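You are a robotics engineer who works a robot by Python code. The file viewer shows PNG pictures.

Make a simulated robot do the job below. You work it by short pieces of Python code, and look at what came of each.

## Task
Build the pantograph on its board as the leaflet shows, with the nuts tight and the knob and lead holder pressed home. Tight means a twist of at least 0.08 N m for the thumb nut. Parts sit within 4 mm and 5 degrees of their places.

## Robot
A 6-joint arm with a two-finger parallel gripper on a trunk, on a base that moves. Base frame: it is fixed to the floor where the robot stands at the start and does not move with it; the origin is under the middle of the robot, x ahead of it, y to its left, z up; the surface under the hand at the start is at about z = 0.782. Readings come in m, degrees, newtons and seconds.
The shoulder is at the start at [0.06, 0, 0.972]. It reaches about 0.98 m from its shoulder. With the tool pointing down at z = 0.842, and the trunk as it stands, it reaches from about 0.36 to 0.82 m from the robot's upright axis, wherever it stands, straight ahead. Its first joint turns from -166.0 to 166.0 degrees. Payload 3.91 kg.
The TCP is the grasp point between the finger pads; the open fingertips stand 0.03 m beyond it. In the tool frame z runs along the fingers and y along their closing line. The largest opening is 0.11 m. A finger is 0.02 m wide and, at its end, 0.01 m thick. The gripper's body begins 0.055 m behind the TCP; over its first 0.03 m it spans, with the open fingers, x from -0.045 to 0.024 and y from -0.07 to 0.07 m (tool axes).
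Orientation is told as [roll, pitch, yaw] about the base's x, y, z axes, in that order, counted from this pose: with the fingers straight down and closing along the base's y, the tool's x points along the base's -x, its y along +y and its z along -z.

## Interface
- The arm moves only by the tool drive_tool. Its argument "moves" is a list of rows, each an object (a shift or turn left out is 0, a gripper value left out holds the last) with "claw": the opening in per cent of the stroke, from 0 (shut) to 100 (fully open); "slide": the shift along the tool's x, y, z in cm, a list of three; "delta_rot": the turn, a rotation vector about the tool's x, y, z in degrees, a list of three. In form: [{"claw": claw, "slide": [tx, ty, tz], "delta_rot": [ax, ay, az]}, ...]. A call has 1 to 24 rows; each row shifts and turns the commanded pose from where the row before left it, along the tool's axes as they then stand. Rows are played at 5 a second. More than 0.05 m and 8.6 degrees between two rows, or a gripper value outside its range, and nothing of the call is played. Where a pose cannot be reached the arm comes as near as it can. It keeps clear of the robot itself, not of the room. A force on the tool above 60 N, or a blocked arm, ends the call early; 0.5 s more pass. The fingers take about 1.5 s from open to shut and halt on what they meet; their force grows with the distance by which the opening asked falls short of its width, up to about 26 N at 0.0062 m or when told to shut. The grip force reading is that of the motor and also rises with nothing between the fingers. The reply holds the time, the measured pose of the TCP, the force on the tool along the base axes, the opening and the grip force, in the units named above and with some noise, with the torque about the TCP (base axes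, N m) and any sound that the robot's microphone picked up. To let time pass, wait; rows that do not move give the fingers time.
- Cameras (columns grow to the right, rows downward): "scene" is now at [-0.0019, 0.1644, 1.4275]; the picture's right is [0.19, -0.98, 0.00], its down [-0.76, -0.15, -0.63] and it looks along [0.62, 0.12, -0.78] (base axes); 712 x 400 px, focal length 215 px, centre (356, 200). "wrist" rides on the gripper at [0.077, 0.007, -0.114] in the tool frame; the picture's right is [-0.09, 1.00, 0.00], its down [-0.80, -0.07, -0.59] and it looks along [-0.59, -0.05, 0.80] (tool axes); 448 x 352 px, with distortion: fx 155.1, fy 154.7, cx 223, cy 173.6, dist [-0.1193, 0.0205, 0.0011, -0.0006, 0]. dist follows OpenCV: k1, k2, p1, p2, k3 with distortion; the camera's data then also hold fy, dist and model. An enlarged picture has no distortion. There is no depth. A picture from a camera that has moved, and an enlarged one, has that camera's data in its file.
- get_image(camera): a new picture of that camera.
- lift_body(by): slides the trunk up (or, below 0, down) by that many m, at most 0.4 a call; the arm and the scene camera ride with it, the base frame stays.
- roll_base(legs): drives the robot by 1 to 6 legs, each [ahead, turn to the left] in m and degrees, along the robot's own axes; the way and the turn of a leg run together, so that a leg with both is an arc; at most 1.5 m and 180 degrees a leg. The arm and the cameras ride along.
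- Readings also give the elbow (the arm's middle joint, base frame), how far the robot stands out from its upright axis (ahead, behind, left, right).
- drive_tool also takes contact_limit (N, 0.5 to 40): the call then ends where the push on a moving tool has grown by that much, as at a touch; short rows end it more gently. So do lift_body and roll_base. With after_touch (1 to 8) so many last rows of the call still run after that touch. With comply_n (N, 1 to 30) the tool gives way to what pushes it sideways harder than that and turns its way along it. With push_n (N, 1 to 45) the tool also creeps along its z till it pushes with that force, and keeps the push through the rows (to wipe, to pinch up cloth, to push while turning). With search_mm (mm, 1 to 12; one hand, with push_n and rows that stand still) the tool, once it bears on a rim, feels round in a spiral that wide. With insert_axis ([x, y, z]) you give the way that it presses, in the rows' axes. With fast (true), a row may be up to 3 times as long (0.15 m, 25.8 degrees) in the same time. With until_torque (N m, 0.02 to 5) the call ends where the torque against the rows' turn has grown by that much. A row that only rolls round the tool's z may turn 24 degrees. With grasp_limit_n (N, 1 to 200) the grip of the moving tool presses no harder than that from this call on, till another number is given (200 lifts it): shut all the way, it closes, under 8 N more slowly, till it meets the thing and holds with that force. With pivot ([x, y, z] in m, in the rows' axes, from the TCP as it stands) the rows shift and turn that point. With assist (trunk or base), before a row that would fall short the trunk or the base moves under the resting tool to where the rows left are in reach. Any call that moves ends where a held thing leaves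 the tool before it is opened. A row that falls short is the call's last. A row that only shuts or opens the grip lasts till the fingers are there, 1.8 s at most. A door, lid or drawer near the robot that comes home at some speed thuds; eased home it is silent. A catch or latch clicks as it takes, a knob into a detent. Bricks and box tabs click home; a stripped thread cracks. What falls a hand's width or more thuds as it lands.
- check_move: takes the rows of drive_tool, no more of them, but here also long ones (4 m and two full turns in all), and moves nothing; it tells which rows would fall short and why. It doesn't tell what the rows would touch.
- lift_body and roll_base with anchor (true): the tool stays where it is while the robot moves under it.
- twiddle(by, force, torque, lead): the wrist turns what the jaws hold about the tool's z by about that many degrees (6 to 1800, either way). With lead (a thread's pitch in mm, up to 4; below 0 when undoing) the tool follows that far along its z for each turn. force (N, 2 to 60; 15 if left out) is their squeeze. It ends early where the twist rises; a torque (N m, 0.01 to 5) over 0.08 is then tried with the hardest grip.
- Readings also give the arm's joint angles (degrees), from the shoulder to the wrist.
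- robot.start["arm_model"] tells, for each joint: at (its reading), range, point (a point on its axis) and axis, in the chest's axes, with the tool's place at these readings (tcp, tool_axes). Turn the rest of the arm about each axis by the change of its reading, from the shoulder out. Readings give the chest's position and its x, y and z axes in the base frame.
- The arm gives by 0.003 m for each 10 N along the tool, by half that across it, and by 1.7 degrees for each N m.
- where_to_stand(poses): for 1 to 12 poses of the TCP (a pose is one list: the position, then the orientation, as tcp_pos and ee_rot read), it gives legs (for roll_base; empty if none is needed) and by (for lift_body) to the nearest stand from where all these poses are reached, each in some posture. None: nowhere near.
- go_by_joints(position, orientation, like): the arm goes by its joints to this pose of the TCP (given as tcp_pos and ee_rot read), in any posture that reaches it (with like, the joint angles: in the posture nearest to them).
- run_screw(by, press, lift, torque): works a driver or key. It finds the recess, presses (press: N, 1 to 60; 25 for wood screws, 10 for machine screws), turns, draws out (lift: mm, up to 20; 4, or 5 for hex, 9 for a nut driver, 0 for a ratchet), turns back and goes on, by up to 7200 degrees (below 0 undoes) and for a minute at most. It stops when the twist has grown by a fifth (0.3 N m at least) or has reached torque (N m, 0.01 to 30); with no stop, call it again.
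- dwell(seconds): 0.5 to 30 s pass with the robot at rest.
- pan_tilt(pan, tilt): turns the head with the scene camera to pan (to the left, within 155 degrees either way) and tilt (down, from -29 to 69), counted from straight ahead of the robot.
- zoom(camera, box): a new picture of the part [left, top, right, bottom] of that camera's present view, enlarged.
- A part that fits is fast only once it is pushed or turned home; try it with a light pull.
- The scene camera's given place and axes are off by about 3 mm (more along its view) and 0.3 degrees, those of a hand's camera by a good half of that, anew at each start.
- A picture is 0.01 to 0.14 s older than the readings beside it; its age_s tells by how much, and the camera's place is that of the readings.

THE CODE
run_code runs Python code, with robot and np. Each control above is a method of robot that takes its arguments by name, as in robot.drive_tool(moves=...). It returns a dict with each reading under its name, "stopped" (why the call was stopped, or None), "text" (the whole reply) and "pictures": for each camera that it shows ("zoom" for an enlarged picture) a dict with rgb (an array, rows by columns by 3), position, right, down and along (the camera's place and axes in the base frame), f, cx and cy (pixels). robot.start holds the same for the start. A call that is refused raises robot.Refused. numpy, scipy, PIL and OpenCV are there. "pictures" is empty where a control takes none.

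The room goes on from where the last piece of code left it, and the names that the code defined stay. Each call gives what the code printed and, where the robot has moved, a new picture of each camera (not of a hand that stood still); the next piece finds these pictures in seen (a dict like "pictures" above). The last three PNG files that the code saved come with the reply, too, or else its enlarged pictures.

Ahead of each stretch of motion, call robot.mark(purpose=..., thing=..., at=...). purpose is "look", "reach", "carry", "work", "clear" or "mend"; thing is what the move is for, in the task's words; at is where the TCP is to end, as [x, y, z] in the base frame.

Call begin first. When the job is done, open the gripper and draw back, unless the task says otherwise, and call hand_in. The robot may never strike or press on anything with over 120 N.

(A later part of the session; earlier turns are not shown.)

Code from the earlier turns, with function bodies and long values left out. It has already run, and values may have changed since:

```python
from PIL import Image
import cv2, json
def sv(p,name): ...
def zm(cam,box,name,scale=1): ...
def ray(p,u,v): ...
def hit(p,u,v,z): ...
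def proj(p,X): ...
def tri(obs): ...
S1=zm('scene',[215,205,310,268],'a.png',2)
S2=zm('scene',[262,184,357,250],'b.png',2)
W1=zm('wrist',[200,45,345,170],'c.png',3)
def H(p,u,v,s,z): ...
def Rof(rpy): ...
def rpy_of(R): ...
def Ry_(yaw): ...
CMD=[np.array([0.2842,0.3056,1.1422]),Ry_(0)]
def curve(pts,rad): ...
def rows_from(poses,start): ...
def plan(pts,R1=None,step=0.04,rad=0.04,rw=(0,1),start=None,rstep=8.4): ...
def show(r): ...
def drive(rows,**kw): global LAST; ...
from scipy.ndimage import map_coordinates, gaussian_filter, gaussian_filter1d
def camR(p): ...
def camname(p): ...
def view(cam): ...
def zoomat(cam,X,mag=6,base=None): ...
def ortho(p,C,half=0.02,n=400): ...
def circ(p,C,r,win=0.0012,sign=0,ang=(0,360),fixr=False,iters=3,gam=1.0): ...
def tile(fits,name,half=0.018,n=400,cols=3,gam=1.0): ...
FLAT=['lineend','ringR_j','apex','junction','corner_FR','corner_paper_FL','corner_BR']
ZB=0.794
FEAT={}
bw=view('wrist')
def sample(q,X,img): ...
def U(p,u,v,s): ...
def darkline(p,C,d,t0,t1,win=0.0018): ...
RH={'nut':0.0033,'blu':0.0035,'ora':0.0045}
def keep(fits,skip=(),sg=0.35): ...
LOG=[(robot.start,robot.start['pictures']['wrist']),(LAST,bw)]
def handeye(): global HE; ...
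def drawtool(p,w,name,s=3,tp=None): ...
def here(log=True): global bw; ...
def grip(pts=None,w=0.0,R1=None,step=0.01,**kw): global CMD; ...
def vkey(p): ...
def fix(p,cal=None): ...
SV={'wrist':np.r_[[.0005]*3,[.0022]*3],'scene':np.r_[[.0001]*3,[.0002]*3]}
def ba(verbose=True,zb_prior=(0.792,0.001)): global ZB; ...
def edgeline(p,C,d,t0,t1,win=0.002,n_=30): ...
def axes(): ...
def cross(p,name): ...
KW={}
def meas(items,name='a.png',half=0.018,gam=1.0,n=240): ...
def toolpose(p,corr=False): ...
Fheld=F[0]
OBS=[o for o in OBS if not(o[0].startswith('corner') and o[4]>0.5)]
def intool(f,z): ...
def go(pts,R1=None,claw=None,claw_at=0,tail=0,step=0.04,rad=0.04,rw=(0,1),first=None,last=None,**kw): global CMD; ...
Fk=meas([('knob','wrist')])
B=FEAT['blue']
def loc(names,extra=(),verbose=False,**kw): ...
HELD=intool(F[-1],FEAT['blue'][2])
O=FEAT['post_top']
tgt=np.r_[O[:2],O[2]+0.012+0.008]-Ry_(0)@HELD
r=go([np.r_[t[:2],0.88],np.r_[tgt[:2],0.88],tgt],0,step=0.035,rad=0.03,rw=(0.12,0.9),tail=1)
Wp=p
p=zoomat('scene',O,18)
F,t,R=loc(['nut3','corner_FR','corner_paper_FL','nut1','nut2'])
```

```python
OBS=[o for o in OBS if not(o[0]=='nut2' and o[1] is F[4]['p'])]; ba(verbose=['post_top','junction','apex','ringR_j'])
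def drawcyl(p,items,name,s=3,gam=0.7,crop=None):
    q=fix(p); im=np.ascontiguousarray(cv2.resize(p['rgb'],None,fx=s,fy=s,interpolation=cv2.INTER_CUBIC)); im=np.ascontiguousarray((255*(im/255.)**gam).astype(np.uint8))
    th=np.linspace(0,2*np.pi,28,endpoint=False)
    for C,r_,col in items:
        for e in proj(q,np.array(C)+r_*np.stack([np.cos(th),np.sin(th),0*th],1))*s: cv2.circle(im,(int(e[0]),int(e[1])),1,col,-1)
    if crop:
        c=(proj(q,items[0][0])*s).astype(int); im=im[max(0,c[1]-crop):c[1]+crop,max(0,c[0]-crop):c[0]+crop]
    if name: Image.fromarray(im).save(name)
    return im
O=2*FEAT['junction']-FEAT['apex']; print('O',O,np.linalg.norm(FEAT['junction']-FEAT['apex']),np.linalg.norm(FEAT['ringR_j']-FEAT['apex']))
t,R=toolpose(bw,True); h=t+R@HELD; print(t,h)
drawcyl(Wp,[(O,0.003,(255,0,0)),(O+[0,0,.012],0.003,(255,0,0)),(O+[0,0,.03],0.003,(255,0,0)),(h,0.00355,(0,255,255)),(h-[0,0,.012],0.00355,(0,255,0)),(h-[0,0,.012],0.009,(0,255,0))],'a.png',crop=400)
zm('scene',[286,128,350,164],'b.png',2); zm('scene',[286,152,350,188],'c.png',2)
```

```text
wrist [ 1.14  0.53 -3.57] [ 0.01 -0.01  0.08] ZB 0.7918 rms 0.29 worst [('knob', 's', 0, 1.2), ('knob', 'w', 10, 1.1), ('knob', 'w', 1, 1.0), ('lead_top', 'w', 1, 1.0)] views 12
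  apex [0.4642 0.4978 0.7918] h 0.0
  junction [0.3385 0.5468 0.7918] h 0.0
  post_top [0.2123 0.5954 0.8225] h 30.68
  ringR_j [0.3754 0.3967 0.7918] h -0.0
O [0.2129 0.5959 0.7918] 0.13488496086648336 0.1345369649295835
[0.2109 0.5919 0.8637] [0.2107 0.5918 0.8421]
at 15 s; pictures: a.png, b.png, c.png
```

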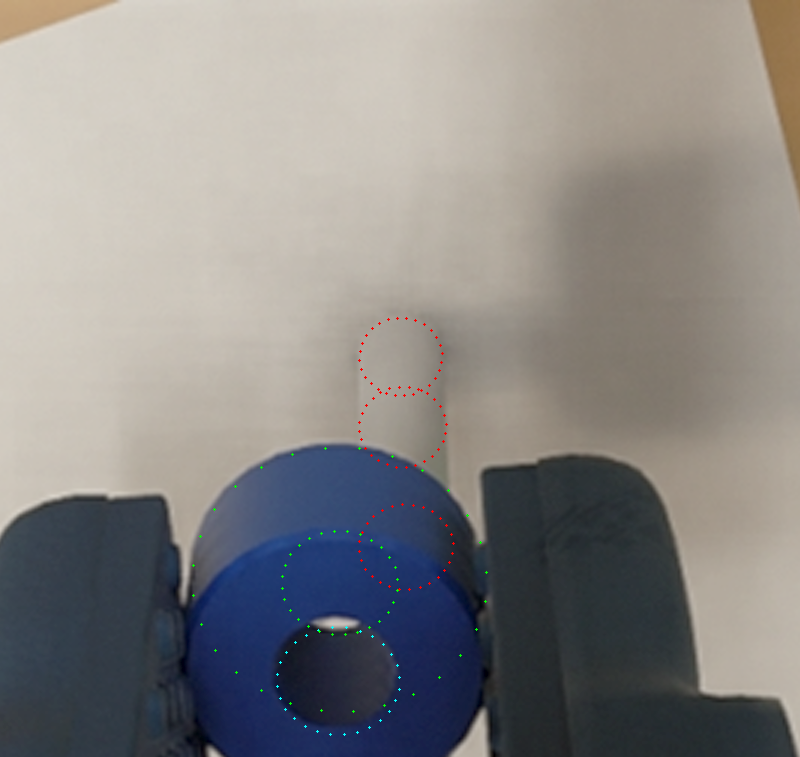

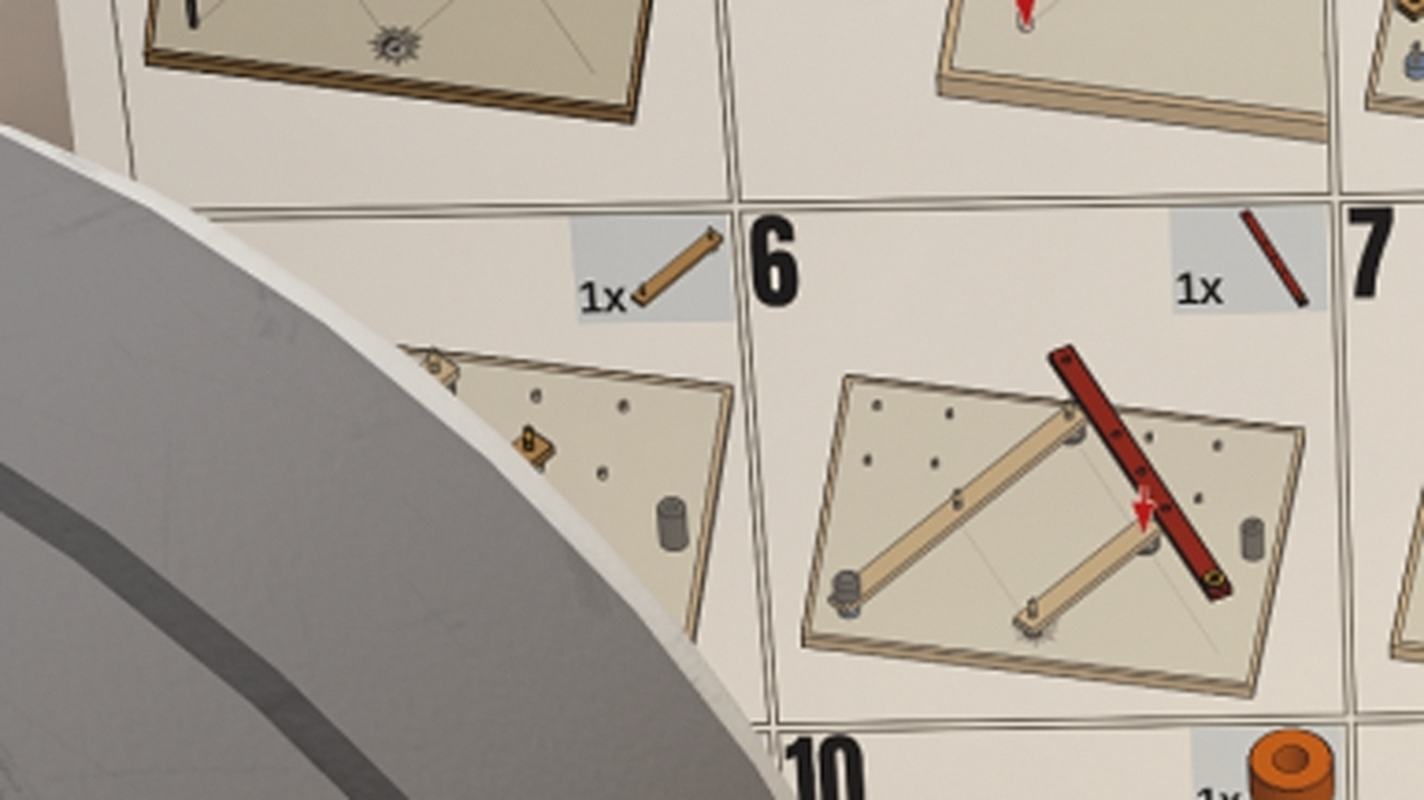

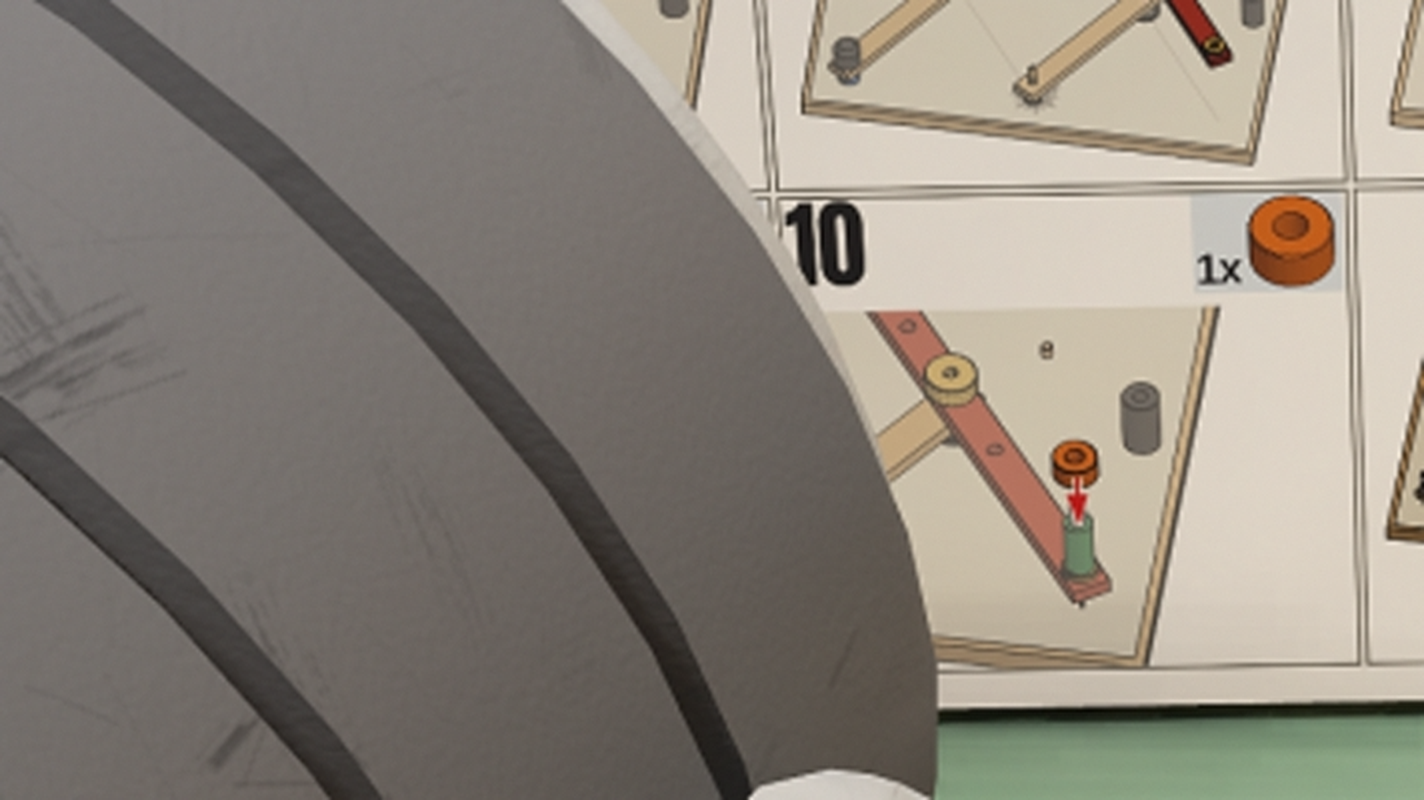

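```python
CMD[0]=t.copy()
tgt=t+np.array([0.0022,0.0042,0])
r=go([np.r_[tgt[:2],0.8595],np.r_[tgt[:2],0.8254]],step=0.005,rad=0.002,tail=1,contact_limit=5); here()
F,t,R=loc(['nut3','corner_FR','corner_paper_FL','nut1'])
FEAT['blue_h']=t+R@HELD; Fh=meas([('blue_h','wrist',dict(sign=0,gam=0.5))],'b.png')
```

```text
t 16.5 stop stopped in row 5: the force on the tool changed by as much as was asked; the commanded pose now lies on the row's line, as far along as the tool got | tcp [0.2156, 0.5974, 0.8549] [-0.3, -0.2, 0.0] | F [-0.3, -0.5, 0.6] T [0.0, 0.06, 0.0] | w 0.0168 g 25.9 | j [-75.4, 41.8, 0.0, 83.9, -0.1, 54.5, 75.5]
   cmd [0.2156 0.5974 0.8549] [-0.3 -0.2 -0. ] rows 11
   true [0.2162 0.5969 0.856 ] [-0.19 -0.11  0.03] err mm [ 0.65 -0.51  1.09]
0 nut3 wrist [0.3117 0.3942 0.8027] d [ 2.32 -0.32] r 3.34 res 0.029
1 corner_FR wrist [0.2664 0.2578 0.7918] d [ 2.28 -1.  ] r 2.0 res 0.0
2 corner_paper_FL wrist [0.1779 0.6187 0.7918] d [1.48 0.72] r 2.0 res 0.0
3 nut1 wrist [0.2744 0.5822 0.8027] d [1.81 0.71] r 3.36 res 0.03
wrist [ 1.4   0.26 -3.73] [ 0.01 -0.02  0.12] ZB 0.7918 rms 0.29 worst [('knob', 's', 0, 1.2), ('knob', 'w', 10, 1.1), ('knob', 'w', 1, 1.0), ('lead_top', 'w', 1, 1.0)] views 13
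   LOC [0.2154 0.5965 0.8555] [-0.16 -0.08 -0.  ] err mm [-0.2  -0.95  0.57]
0 blue_h wrist [0.2143 0.5965 0.8339] d [-0.86  0.15] r 3.54 res 0.03
at 17 s; pictures: scene, wrist, a.png, b.png
```

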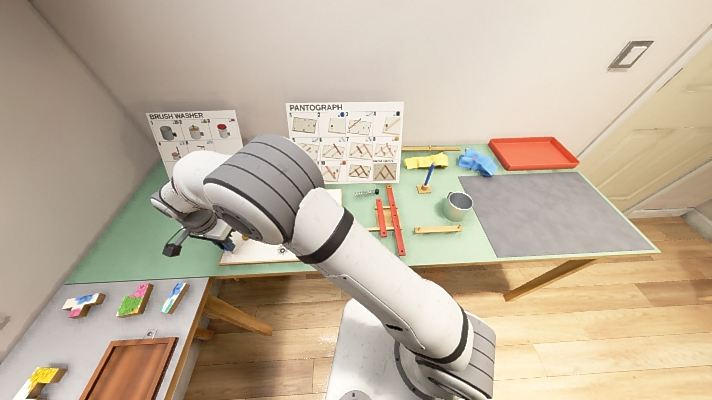

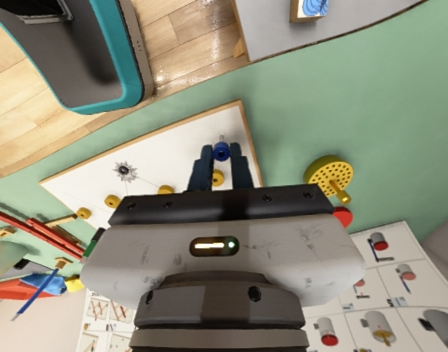

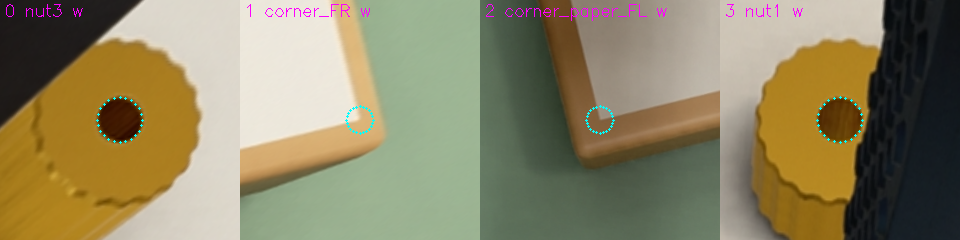

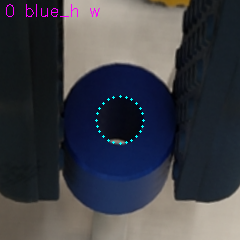

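```python
O=2*FEAT['junction']-FEAT['apex']; h=Fh[0]['C']; print(O,h,(O-h)*1e3)
print(r['text'])
Wp=zoomat('wrist',h,6)
drawcyl(Wp,[(O,0.003,(255,0,0)),(O+[0,0,.012],0.003,(255,0,0)),(O+[0,0,.03],0.003,(255,0,0)),(h,0.00355,(0,255,255)),(h-[0,0,.012],0.00355,(0,255,0)),(h-[0,0,.012],0.009,(0,255,0))],'a.png',crop=450,gam=0.9)
Sp=zoomat('scene',h,6)
drawcyl(Sp,[(O+[0,0,.03],0.003,(255,0,0)),(O,0.003,(255,0,0)),(O+[0,0,.012],0.003,(255,0,0)),(h,0.009,(0,255,255)),(h-[0,0,.012],0.009,(0,255,0))],'b.png',s=8,crop=400,gam=0.9)
```

```text
[0.2131 0.5964 0.7918] [0.2143 0.5965 0.8339] [ -1.2564  -0.0531 -42.0856]
time_s: 16.5
tcp_pos: [0.2156, 0.5974, 0.8549]
ee_rot: [-0.3, -0.2, 0.0]
contact_force: [-0.3, -0.5, 0.6]
ft_torque: [0.0, 0.06, 0.0]
width: 0.0168
grasp_force: 25.9
joint angles: [-75.4, 41.8, 0.0, 83.9, -0.1, 54.5, 75.5]
elbow: [0.1327, 0.2854, 1.2452]
joints allow a turn about the tool's z of: [90.0, -240.0]
trunk travel left (down, up): [-0.397, 0.213]
robot x, y, heading: [-0.0003, 0.0027, -0.1]
stands out: [0.263, 0.26, 0.653, 0.263]
chest position: [-0.0002, -0.0003, 0.9714]
chest axes: [[1.0, 0.0, 0.0001], [0.0, 1.0, -0.0001], [-0.0001, 0.0001, 1.0]]
head pan, tilt: [10.8, 51.1]
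stopped in row 5: the force on the tool changed by as much as was asked; the commanded pose now lies on the row's line, as far along as the tool got
at 17 s; pictures: a.png, b.png
```

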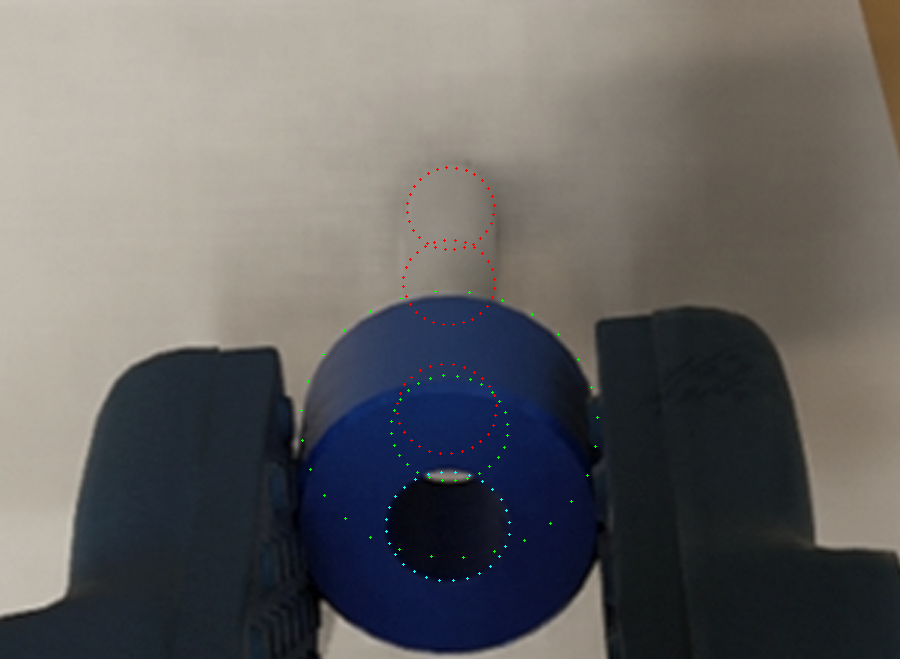

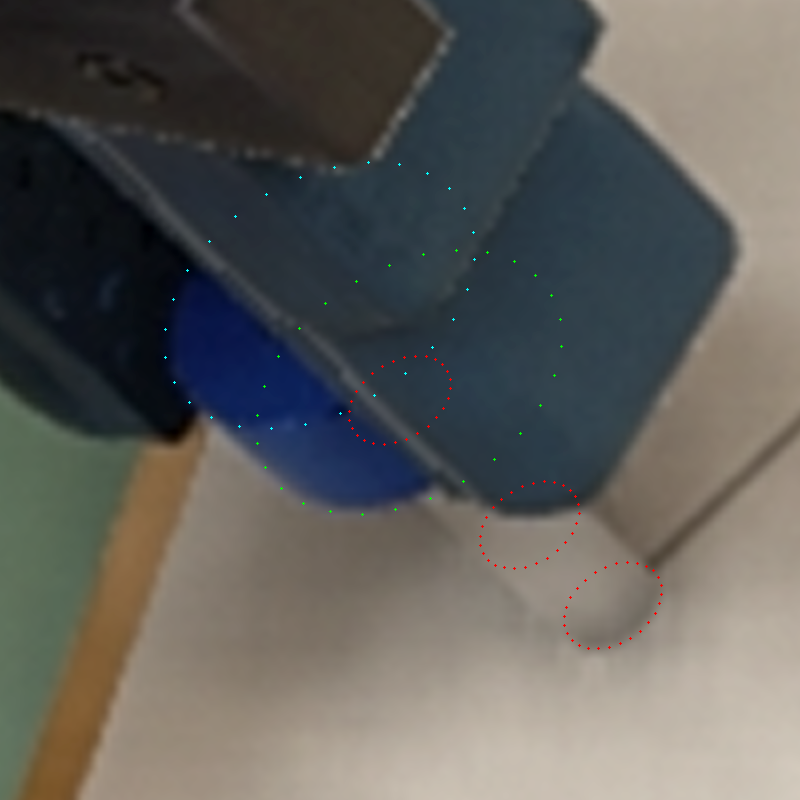

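```python
def go(pts,R1=None,claw=None,claw_at=0,tail=0,step=0.04,rad=0.04,rw=(0,1),first=None,last=None,pre=None,**kw):
    global CMD
    poses=[]; st=CMD
    if pre is not None:
        poses=[(np.array(q,float),CMD[1]) for q in pre]; st=list(poses[-1])
    poses+=plan(pts,R1,step,rad,rw,start=st); rows=rows_from(poses,CMD)
    if claw is not None: rows[min(claw_at,len(rows)-1)]['claw']=float(claw/0.11*100)
    if first is not None: rows=[{'claw':float(first/0.11*100)}]+rows
    rows+= [{'slide':[0,0,0]} for _ in range(tail)]
    if last is not None: rows+=[{'claw':float(last/0.11*100)}]
    for i in range(0,len(rows),24):
        r=drive(rows[i:i+24],**kw)
        if r['stopped']: break
    CMD=list(poses[-1])
    if r['stopped']:
        k=np.argmin([np.linalg.norm(q-r['tcp_pos']) for q,_ in poses]); CMD=[np.r_[poses[k][0][:2],r['tcp_pos'][2]],poses[k][1]]
    print('   cmd',CMD[0],rpy_of(CMD[1]),'rows',len(rows))
    return r
CMD=[t.copy(),Ry_(0)]
tgt=t+np.array([-0.0015,0,0.0003])
r=go([np.r_[tgt[:2],0.8255]],pre=[tgt,tgt],step=0.005,tail=1,contact_limit=6); here()
F,t,R=loc(['nut3','corner_FR','corner_paper_FL','nut1'])
FEAT['blue_h']=t+R@HELD; Fh=meas([('blue_h','wrist',dict(sign=0,gam=0.5))],'b.png',n=500)
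```

```text
t 18.9 stop None | tcp [0.2133, 0.5981, 0.8263] [-0.2, -0.2, 0.0] | F [-0.6, -0.9, -0.9] T [-0.01, -0.01, 0.05] | w 0.0168 g 26.3 | j [-75.6, 44.0, 0.0, 84.7, -0.2, 51.4, 75.7]
   cmd [0.2139 0.5965 0.8255] [0. 0. 0.] rows 11
   true [0.2153 0.5975 0.8272] [-0.22 -0.05 -0.06] err mm [1.42 1.06 1.72]
0 nut3 wrist [0.3113 0.3942 0.8027] d [ 1.85 -0.77] r 3.35 res 0.029
1 corner_FR wrist [0.2658 0.2573 0.7918] d [ 1.68 -2.06] r 2.0 res 0.0
2 corner_paper_FL wrist [0.1776 0.6192 0.7918] d [1.05 0.57] r 2.0 res 0.0
3 nut1 wrist [0.2727 0.5836 0.8026] d [-0.14  1.64] r 3.0 res 0.221
wrist [ 1.49 -0.01 -3.87] [-0.01 -0.01  0.14] ZB 0.7919 rms 0.3 worst [('knob', 's', 0, 1.2), ('knob', 'w', 10, 1.1), ('knob', 'w', 1, 1.0), ('lead_top', 'w', 1, 1.0)] views 14
   LOC [0.2147 0.5971 0.8266] [-0.16 -0.06 -0.04] err mm [0.81 0.67 1.09]
0 blue_h wrist [0.2143 0.5966 0.805 ] d [-0.17 -0.45] r 3.5 res 0.296
at 19 s; pictures: scene, wrist, a.png, b.png
```

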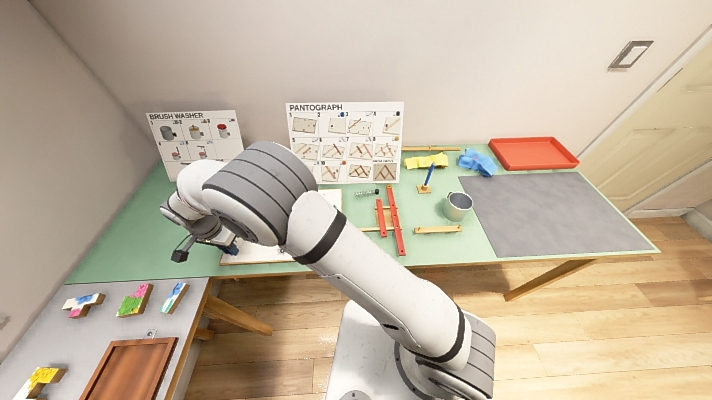

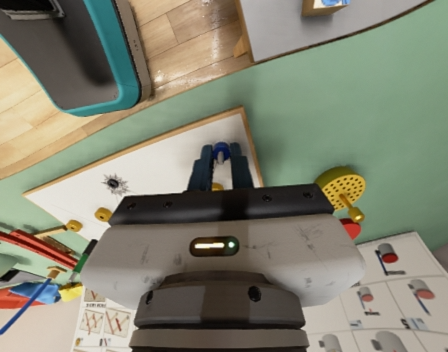

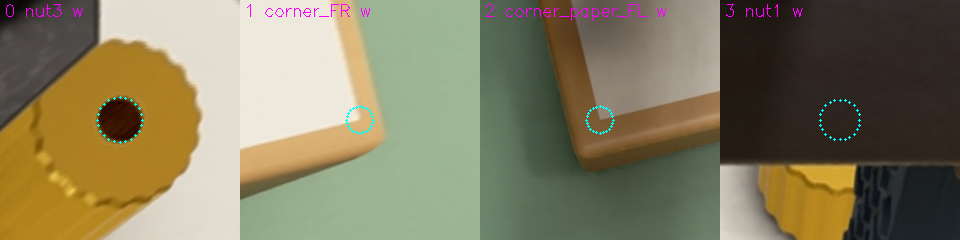

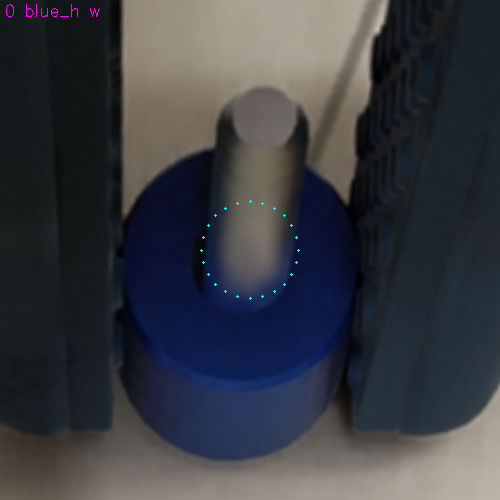

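```python
KW['post_top']=dict(r=0.0022,sign=0,win=0.001); FEAT['post_top']=np.array([0.2135,0.5966,0.8222])
Fp=meas([('post_top','wrist')],'b.png',half=0.008); OBS=[o for o in OBS if not(o[0]=='knob' and o[4]>1)]
for nm,(p,u,v,s) in {'pg1':(S1,488,64,2),'pg2':(S1,688,41,2),'pg3':(S2,175,151,2),'pg4':(W1,1058,811,3),'pg6':(S2,706,129,2),'pg7':(S2,888,122,2)}.items():
    _,a,b=U(p,u,v,s); FEAT[nm]=hit(fix(p),a,b,ZB+0.006); print(nm,FEAT[nm])
CMD[0]=t.copy()
robot.mark(purpose='clear',thing='blue spacer',at=list(CMD[0]))
grip(w=0.042)
N=FEAT['nut1']; robot.mark(purpose='reach',thing='thumb nut lying where the long wooden bar goes',at=[N[0],N[1],0.8245])
r=go([np.r_[t[:2],0.862],np.r_[N[:2],0.862],np.r_[N[:2],0.842]],step=0.025,rad=0.02,tail=1); here()
F,t,R=loc(['nut3','corner_FR','corner_paper_FL','nut1','nut2'],[('post_top','wrist',dict(win=.002))])
```

```text
0 post_top wrist [0.2128 0.5967 0.8222] d [-0.67  0.15] r 2.01 res 0.016
pg1 [0.3711 0.6396 0.7979]
pg2 [0.3891 0.5876 0.7979]
pg3 [0.4437 0.5957 0.7979]
pg4 [0.4292 0.6535 0.7979]
pg6 [0.4828 0.4358 0.7979]
pg7 [0.496  0.3804 0.7979]
t 19.7 stop None | tcp [0.2133, 0.5982, 0.826] [-0.3, -0.2, 0.0] | F [0.1, -0.3, -0.7] T [0.01, -0.01, 0.01] | w 0.0418 g 0.0 | j [-75.6, 44.0, 0.0, 84.7, -0.2, 51.4, 75.7]
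t 21.4 stop None | tcp [0.271, 0.583, 0.8423] [-0.3, -0.2, 0.0] | F [-1.7, -0.5, 0.1] T [0.0, -0.02, 0.02] | w 0.0418 g 0.0 | j [-70.1, 43.1, 0.0, 83.7, -0.2, 53.3, 70.3]
   cmd [0.2728 0.5823 0.842 ] [0. 0. 0.] rows 7
   true [0.2711 0.5813 0.8401] [-0.08 -0.14 -0.12] err mm [-1.74 -0.97 -1.88]
0 nut3 wrist [0.3088 0.3961 0.8027] d [-0.59  0.86] r 3.27 res 0.425
1 corner_FR wrist [0.2634 0.2604 0.7919] d [-0.69  0.82] r 2.0 res 0.0
2 corner_paper_FL wrist [0.1769 0.6183 0.7919] d [ 0.27 -0.67] r 2.0 res 0.0
3 nut1 wrist [0.2719 0.5818 0.8026] d [-0.88 -0.45] r 3.33 res 0.033
4 nut2 wrist [0.2946 0.5007 0.8022] d [-1.17 -0.1 ] r 3.32 res 0.03
5 post_top wrist [0.2129 0.5958 0.8222] d [-0.6  -0.83] r 2.38 res 0.134
wrist [ 1.49  0.17 -4.02] [0.   0.01 0.14] ZB 0.7918 rms 0.3 worst [('knob', 'w', 10, 1.1), ('lead_top', 'w', 1, 1.1), ('blue', 'w', 5, 1.0), ('nut1', 'w', 11, 0.9)] views 15
   LOC [0.2711 0.5817 0.8415] [ 0.04 -0.15 -0.06] err mm [-1.75 -0.6  -0.55]
at 21 s; pictures: scene, wrist, b.png, a.png
```

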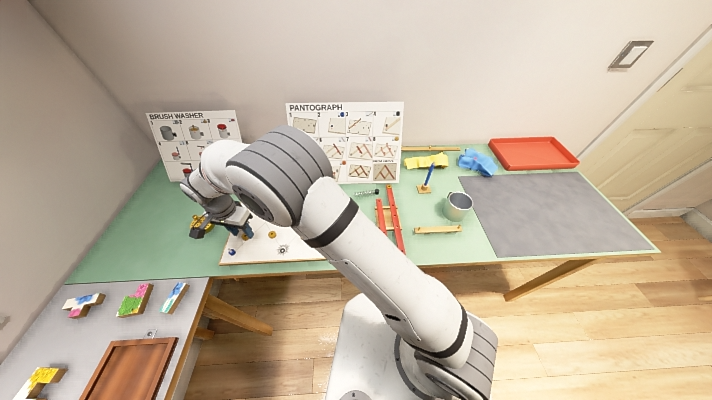

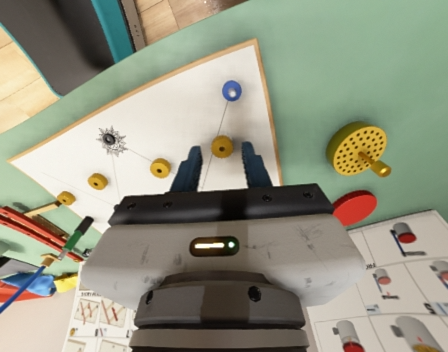

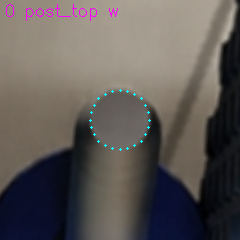

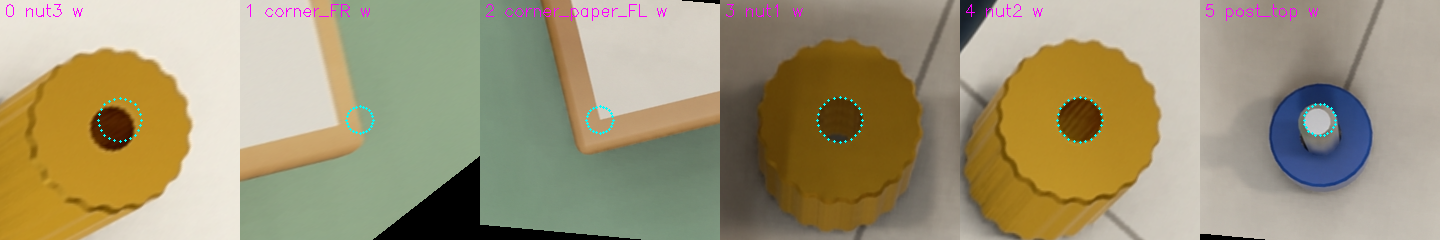

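```python
def hough(p,C,r,rng=0.003,sign=1,gam=1.0,ang=(0,360)):
    half=rng+r+0.001; n=int(2*half/0.0001)|1; im=ortho(p,C,half,n).astype(np.float32); im=255*(im/255)**gam; s=(n-1)/2/half
    gx=np.stack([gaussian_filter(im[...,c],2,order=(1,0)) for c in range(3)],-1); gy=np.stack([gaussian_filter(im[...,c],2,order=(0,1)) for c in range(3)],-1)
    m=int(rng*s); c0=n//2; acc=np.zeros((2*m+1,2*m+1))
    for th in np.radians(np.linspace(*ang,48,endpoint=False)):
        i=c0-int(round(r*s*np.cos(th))); j=c0-int(round(r*s*np.sin(th)))
        g=-(gx[i-m:i+m+1,j-m:j+m+1]*np.cos(th)+gy[i-m:i+m+1,j-m:j+m+1]*np.sin(th))
        g=np.linalg.norm(g,axis=2) if sign==0 else np.maximum(sign*g.sum(2),0); acc+=np.sqrt(g)
    i,j=np.unravel_index(acc.argmax(),acc.shape); return np.array([C[0]-(i-m)/s,C[1]-(j-m)/s,C[2]])
def fit1(n_,p,rng=0.003,C=None,**over):
    if n_ in FLAT: f=cross(p,n_)
    else:
        kw=dict(sign=1); kw.update(KW.get(n_,{})); kw.update(over); r_=kw.pop('r',RH.get(n_[:3],0.0035)); kw['win']=0.0005
        C=hough(p,FEAT[n_] if C is None else C,r_,rng,kw['sign'],kw.get('gam',1),kw.get('ang',(0,360))); f=circ(p,C,r_,**kw)
    f['n']=n_; return f
def report(F,name='a.png',half=0.016,n=220,gam=0.8,pr=True):
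    if pr:
        for i,f in enumerate(F): print(i,f['n'],camname(f['p'])[0],f['C'],'d',((f['C']-FEAT.get(f['n'],f['C']))[:2]*1e3).round(2),'r',round(f['r']*1e3,2),'res',round(f['res']*1e3,3))
    if F: tile([(f"{i} {f['n']}",f) for i,f in enumerate(F)],name,half=half,cols=min(6,len(F)),n=n,gam=gam)
def loc(names,cam='wrist',verbose=False,name='a.png',pr=True):
    b=view(cam); key=vkey(b); OBS[:]=[o for o in OBS if not(vkey(o[1])==key and o[0] in names)]
    ps={}
    for n_ in names:
        try: ps[n_]=zoomat(cam,FEAT[n_],6,b)
        except Exception as e: print(n_,'out of view')
    def one(ns,rng):
        F=[]
        for n_ in ns:
            try: F.append(fit1(n_,ps[n_],rng))
            except Exception as e: print(n_,'no fit')
        return F
    first=[n_ for n_ in ps if n_ not in FLAT]
    if len(first)<2: first=list(ps)
    keep([f for f in one(first,0.004) if f['res']<1e-4])
    import io,contextlib
    with contextlib.redirect_stdout(io.StringIO()): ba(verbose=False)
    OBS[:]=[o for o in OBS if not(vkey(o[1])==key and o[0] in names)]
    F=one(ps,0.002); keep([f for f in F if f['res']<1e-4]); report(F,name,pr=pr); ba(verbose=verbose)
    if cam!='wrist': return F
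    t,R=toolpose(b,True); print('   LOC',t,rpy_of(R).round(2),'err mm',((t-CMD[0])*1e3).round(2)); return F,t,R
KW['post_top']=dict(r=0.002,sign=0); OBS=[o for o in OBS if o[0]!='post_top']; keep(Fp)
F,t,R=loc(['nut3','corner_FR','corner_paper_FL','nut1','nut2','post_top','nut4c'],verbose=['post_top','nut1','nut2','orange'])
print(2*FEAT['junction']-FEAT['apex'])
```

```text
0 nut3 w [0.3095 0.3952 0.8027] d [-0.02  0.02] r 3.35 res 0.033
1 corner_FR w [0.2641 0.2596 0.7918] d [-0.04  0.15] r 2.0 res 0.0
2 corner_paper_FL w [0.1769 0.6189 0.7918] d [ 0.08 -0.04] r 2.0 res 0.0
3 nut1 w [0.2731 0.5822 0.8026] d [ 0.02 -0.01] r 3.37 res 0.034
4 nut2 w [0.2958 0.5004 0.8027] d [ 0. -0.] r 3.35 res 0.033
5 post_top w [0.213  0.5967 0.8221] d [-0.  0.] r 2.0 res 0.016
6 nut4c w [0.3395 0.3088 0.8027] d [-0.03  0.02] r 3.33 res 0.033
wrist [ 1.6   0.26 -3.87] [ 0.   -0.02  0.13] ZB 0.7918 rms 0.27 worst [('knob', 'w', 10, 1.1), ('lead_top', 'w', 1, 1.0), ('blue', 'w', 5, 1.0), ('knob', 'w', 8, 0.8)] views 15
  nut1 [0.273  0.5822 0.8026] h 10.79
  nut2 [0.2958 0.5004 0.8027] h 10.9
  orange [0.3917 0.5376 0.8033] h 11.51
  post_top [0.213  0.5967 0.8222] h 30.44
   LOC [0.271  0.5818 0.8418] [-0.14 -0.15 -0.04] err mm [-1.78 -0.5  -0.21]
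[0.2133 0.5966 0.7918]
at 21 s; pictures: a.png
```

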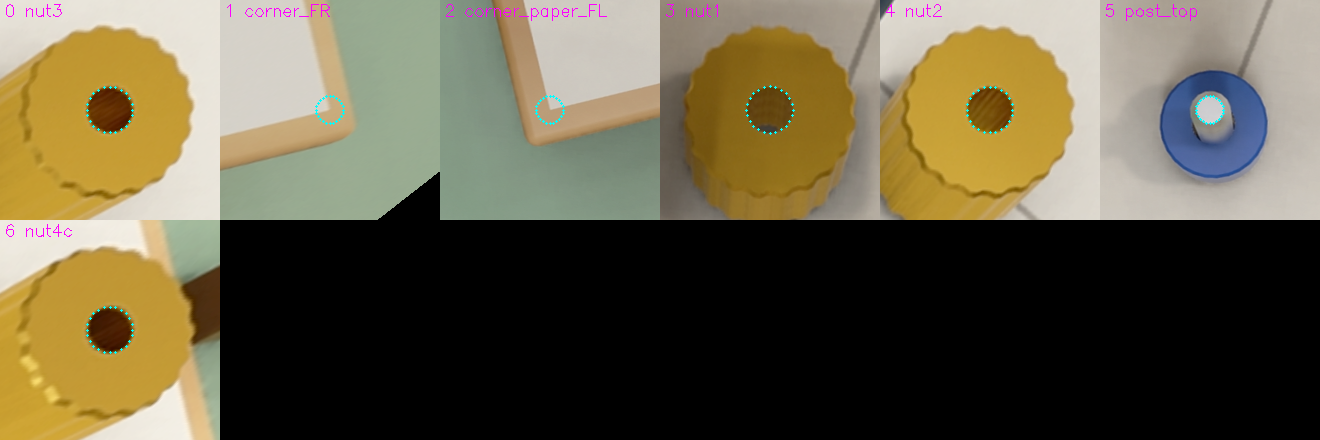

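```python
CMD=[np.array([0.2721,0.5823,0.8418]),Ry_(0)]
def between(n_,rng=0.012):
    p=zoomat('wrist',FEAT[n_],6); f=fit1(n_,p,rng); x=intool(f,FEAT[n_][2]); print('   ',n_,'in tool mm',(x*1e3).round(2),'res',round(f['res']*1e3,3)); return x,f
N=FEAT['nut1']
r=go([np.r_[N[:2]+[0.0005,0.0003],0.8245]],step=0.01,tail=1); here()
x,f=between('nut1'); assert np.abs(x[:2]).max()<0.003 and f['res']<1e-4
r=grip(); assert 0.02<r['width']<0.026
PK=np.array([0.305,0.611]); p0=CMD[0]
robot.mark(purpose='carry',thing='thumb nut, aside from the long wooden bar\'s place',at=[*PK,0.8246])
r=go([[p0[0],p0[1],0.835],[*PK,0.835],[*PK,0.8246]],step=0.014,rad=0.008,tail=1); here()
FEAT['nut1b']=np.r_[PK,0.8026]; between('nut1b');
F,t,R=loc(['nut3','corner_paper_FL','nut2','post_top'])
```

```text
t 22.4 stop None | tcp [0.2724, 0.5809, 0.8232] [-0.3, -0.2, 0.0] | F [0.0, -0.9, 0.4] T [0.0, -0.02, -0.01] | w 0.0418 g 0.0 | j [-70.0, 44.6, 0.0, 84.1, -0.2, 51.4, 70.1]
   cmd [0.2735 0.5825 0.8245] [0. 0. 0.] rows 3
   true [0.2731 0.5818 0.8221] [-0.22 -0.08 -0.  ] err mm [-0.46 -0.72 -2.44]
    nut1 in tool mm [ 0.71  0.91 19.45] res 0.034
t 23.4 stop None | tcp [0.2725, 0.5812, 0.8231] [-0.3, -0.2, 0.0] | F [0.5, 0.1, -0.1] T [0.01, -0.02, 0.01] | w 0.0235 g 26.3 | j [-70.0, 44.6, 0.0, 84.1, -0.2, 51.4, 70.1]
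t 25.0 stop None | tcp [0.3063, 0.6121, 0.8234] [-0.3, -0.2, 0.0] | F [-0.8, 0.2, -1.0] T [0.03, -0.01, 0.04] | w 0.0235 g 26.3 | j [-68.1, 49.8, 0.0, 73.6, -0.2, 56.8, 68.3]
   cmd [0.305  0.611  0.8246] [0. 0. 0.] rows 7
   true [0.3057 0.6119 0.8254] [-0.14 -0.04 -0.04] err mm [0.69 0.9  0.79]
    nut1b in tool mm [-1.4   0.12 22.79] res 0.034
corner_paper_FL no fit
0 nut3 w [0.3094 0.3952 0.8027] d [-0.02  0.02] r 3.34 res 0.034
1 nut2 w [0.2956 0.5004 0.8027] d [ 0.02 -0.01] r 3.36 res 0.049
2 post_top w [0.2128 0.5967 0.8223] d [-0.  0.] r 2.01 res 0.016
wrist [ 1.45  0.11 -3.89] [ 0.   -0.01  0.12] ZB 0.7918 rms 0.27 worst [('knob', 'w', 10, 1.1), ('lead_top', 'w', 1, 1.0), ('blue', 'w', 5, 1.0), ('knob', 'w', 8, 0.8)] views 16
   LOC [0.306  0.6114 0.8245] [-0.15 -0.04 -0.02] err mm [ 1.04  0.38 -0.14]
at 25 s; pictures: scene, wrist, a.png
```

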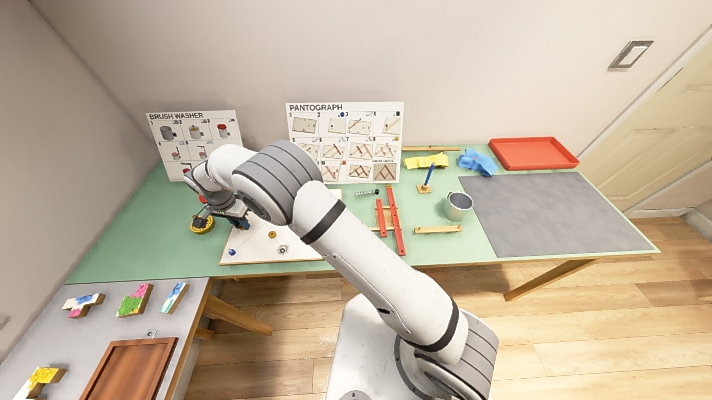

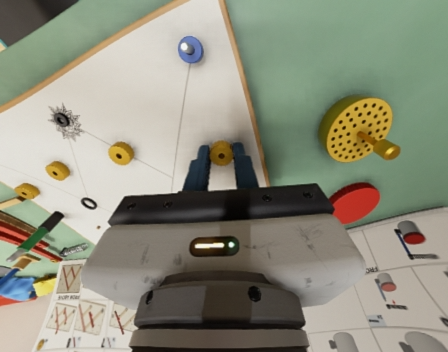

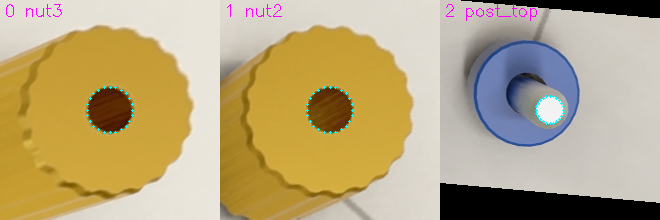

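```python
robot.mark(purpose='clear',thing='thumb nut',at=list(CMD[0]))
grip(w=0.042)
N=FEAT['nut2']; p0=CMD[0]
robot.mark(purpose='reach',thing='thumb nut lying where the short red bar goes',at=[N[0],N[1],0.8248])
r=go([np.r_[p0[:2],0.856],np.r_[N[:2],0.856],np.r_[N[:2],0.8248]],15,step=0.025,rad=0.018,rw=(0.1,0.85),tail=1); here()
F,t,R=loc(['nut3','corner_paper_FL','corner_FR','nut1b','post_top','nut4c'],pr=False)
x,f=between('nut2'); assert np.abs(x[:2]).max()<0.003 and f['res']<1e-4
r=grip(); assert 0.02<r['width']<0.026
PK=np.array([0.352,0.472]); p0=CMD[0]
robot.mark(purpose='carry',thing='thumb nut, aside from the short red bar\'s place',at=[*PK,0.8249])
r=go([[p0[0],p0[1],0.835],[*PK,0.835],[*PK,0.8249]],22,step=0.017,rad=0.008,rw=(0.1,0.9),tail=1); here()
FEAT['nut2b']=np.r_[PK,0.8026]
F,t,R=loc(['nut3','corner_paper_FL','corner_FR','nut1b','post_top','junction'],pr=False); between('nut2b');
```

```text
t 25.9 stop None | tcp [0.3063, 0.6121, 0.8235] [-0.3, -0.2, 0.0] | F [-0.6, -0.2, 0.6] T [0.02, -0.01, 0.03] | w 0.0425 g 0.0 | j [-68.1, 49.8, 0.0, 73.5, -0.2, 56.8, 68.3]
t 28.4 stop None | tcp [0.2956, 0.5029, 0.8232] [-0.2, 0.0, 14.9] | F [0.2, -1.4, 0.3] T [0.03, -0.01, 0.02] | w 0.0425 g 0.1 | j [-65.0, 36.9, 0.0, 99.1, -0.2, 44.1, 50.3]
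   cmd [0.2956 0.5004 0.8248] [ 0.  0. 15.] rows 10
   true [0.2942 0.5018 0.8237] [-0.16 -0.02 14.78] err mm [-1.36  1.43 -1.14]
corner_FR no fit
wrist [ 1.12  0.16 -3.81] [ 0.   -0.03  0.13] ZB 0.7919 rms 0.26 worst [('knob', 'w', 10, 1.1), ('lead_top', 'w', 1, 1.0), ('blue', 'w', 5, 0.9), ('knob', 'w', 8, 0.8)] views 17
   LOC [0.2951 0.5016 0.8241] [-0.18 -0.04 14.77] err mm [-0.49  1.22 -0.71]
    nut2 in tool mm [ 0.09 -1.4  21.34] res 0.049
t 29.1 stop None | tcp [0.2954, 0.5029, 0.8232] [-0.2, 0.0, 14.9] | F [-0.4, -0.1, 0.2] T [-0.02, 0.01, -0.02] | w 0.0236 g 26.3 | j [-65.0, 36.9, 0.0, 99.1, -0.2, 44.2, 50.3]
t 30.9 stop None | tcp [0.3522, 0.472, 0.8242] [0.0, 0.2, 21.8] | F [0.0, 0.2, 0.6] T [0.01, 0.02, -0.01] | w 0.0236 g 25.8 | j [-58.2, 37.0, 0.0, 98.9, 0.1, 44.3, 36.3]
   cmd [0.352  0.472  0.8249] [ 0.  0. 22.] rows 8
   true [0.3518 0.4719 0.8248] [-0.06  0.22 21.8 ] err mm [-0.22 -0.11 -0.07]
corner_paper_FL out of view
corner_FR out of view
numpy/_core/fromnumeric.py:3860: RuntimeWarning: Mean of empty slice.
  return _methods._mean(a, axis=axis, dtype=dtype,
numpy/_core/_methods.py:144: RuntimeWarning: invalid value encountered in scalar divide
  ret = ret.dtype.type(ret / rcount)
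wrist [ 0.97  0.12 -3.9 ] [ 0.02 -0.02  0.12] ZB 0.7919 rms 0.27 worst [('knob', 'w', 10, 1.1), ('lead_top', 'w', 1, 1.0), ('blue', 'w', 5, 0.9), ('knob', 'w', 8, 0.8)] views 18
   LOC [0.352  0.4715 0.825 ] [-0.05  0.23 21.79] err mm [-0.03 -0.51  0.1 ]
    nut2b in tool mm [-0.73 -0.37 22.4 ] res 0.048
at 31 s; pictures: scene, wrist, a.png
```

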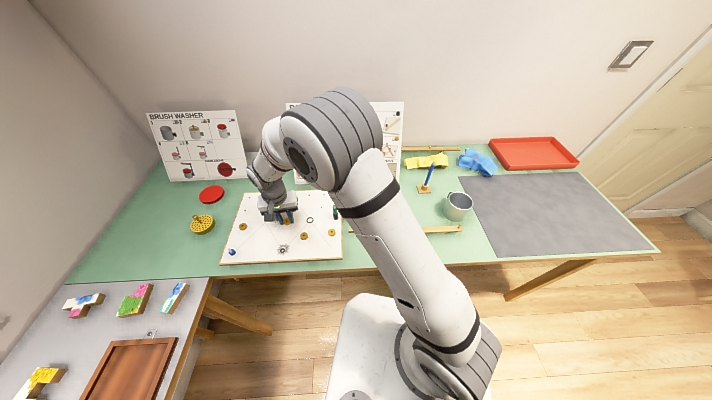

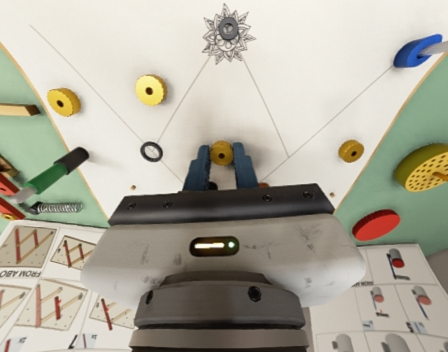

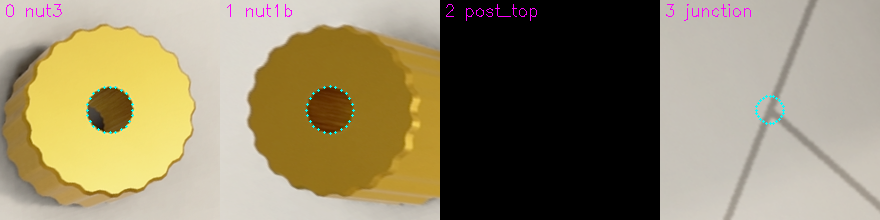

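```python
import warnings; warnings.filterwarnings('ignore')
T=FEAT['junction']+FEAT['ringR_j']-FEAT['apex']; pT=zoomat('wrist',T,6); Image.fromarray(ortho(pT,T+[0,0,.003],0.015,600)).save('b.png'); print('T',T)
F,t,R=loc(['nut3','nut4c','nut1b','ringR_j','junction'],pr=False)
robot.mark(purpose='clear',thing='thumb nut',at=list(CMD[0]))
grip(w=0.042)
N=FEAT['orange']; p0=CMD[0]
robot.mark(purpose='reach',thing='orange weight lying where the long wooden bar goes',at=[N[0],N[1],0.825])
r=go([np.r_[p0[:2],0.856],np.r_[N[:2],0.856],np.r_[N[:2],0.825]],32,step=0.022,rad=0.018,rw=(0.1,0.85),tail=1); here()
F,t,R=loc(['nut3','nut2b','nut1b','nut4c','junction','ringR_j'],pr=False)
x,f=between('orange'); assert np.abs(x[:2]).max()<0.003 and f['res']<1e-4
r=grip(); assert 0.017<r['width']<0.024
```

```text
T [0.2495 0.4463 0.7919]
wrist [ 0.95  0.1  -3.92] [ 0.02 -0.01  0.12] ZB 0.7919 rms 0.26 worst [('knob', 'w', 10, 1.1), ('lead_top', 'w', 1, 1.0), ('blue', 'w', 5, 1.0), ('knob', 'w', 8, 0.8)] views 18
   LOC [0.352  0.4715 0.8249] [-0.02  0.22 21.78] err mm [-0.02 -0.51  0.05]
t 31.7 stop None | tcp [0.3511, 0.4728, 0.8238] [0.0, 0.2, 21.8] | F [0.1, -0.3, 0.3] T [0.02, -0.02, -0.02] | w 0.0424 g 0.0 | j [-58.3, 36.9, 0.0, 99.0, 0.1, 44.2, 36.4]
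t 33.7 stop None | tcp [0.3928, 0.5379, 0.8247] [0.2, 0.1, 32.1] | F [0.3, 0.4, -0.6] T [-0.01, -0.02, 0.0] | w 0.0424 g 0.0 | j [-58.2, 45.8, 0.0, 81.3, 0.3, 52.9, 26.0]
   cmd [0.3909 0.5373 0.825 ] [ 0.  0. 32.] rows 9
   true [0.3925 0.5359 0.8263] [ 0.15  0.15 32.09] err mm [ 1.53 -1.34  1.3 ]
nut3 out of view
nut4c out of view
wrist [ 1.1   0.16 -3.94] [ 0.02 -0.01  0.13] ZB 0.7919 rms 0.27 worst [('knob', 'w', 10, 1.1), ('lead_top', 'w', 1, 1.0), ('blue', 'w', 5, 1.0), ('knob', 'w', 8, 0.8)] views 19
   LOC [0.392  0.5361 0.8259] [ 0.17  0.16 32.08] err mm [ 1.07 -1.16  0.94]
    orange in tool mm [ 0.14  1.58 22.28] res 0.018
t 34.4 stop None | tcp [0.3926, 0.5379, 0.8248] [0.2, 0.1, 32.1] | F [-0.5, 0.4, 0.2] T [-0.01, -0.03, 0.0] | w 0.0206 g 26.4 | j [-58.2, 45.7, 0.0, 81.4, 0.2, 52.9, 26.0]
at 34 s; pictures: scene, wrist, b.png, a.png
```

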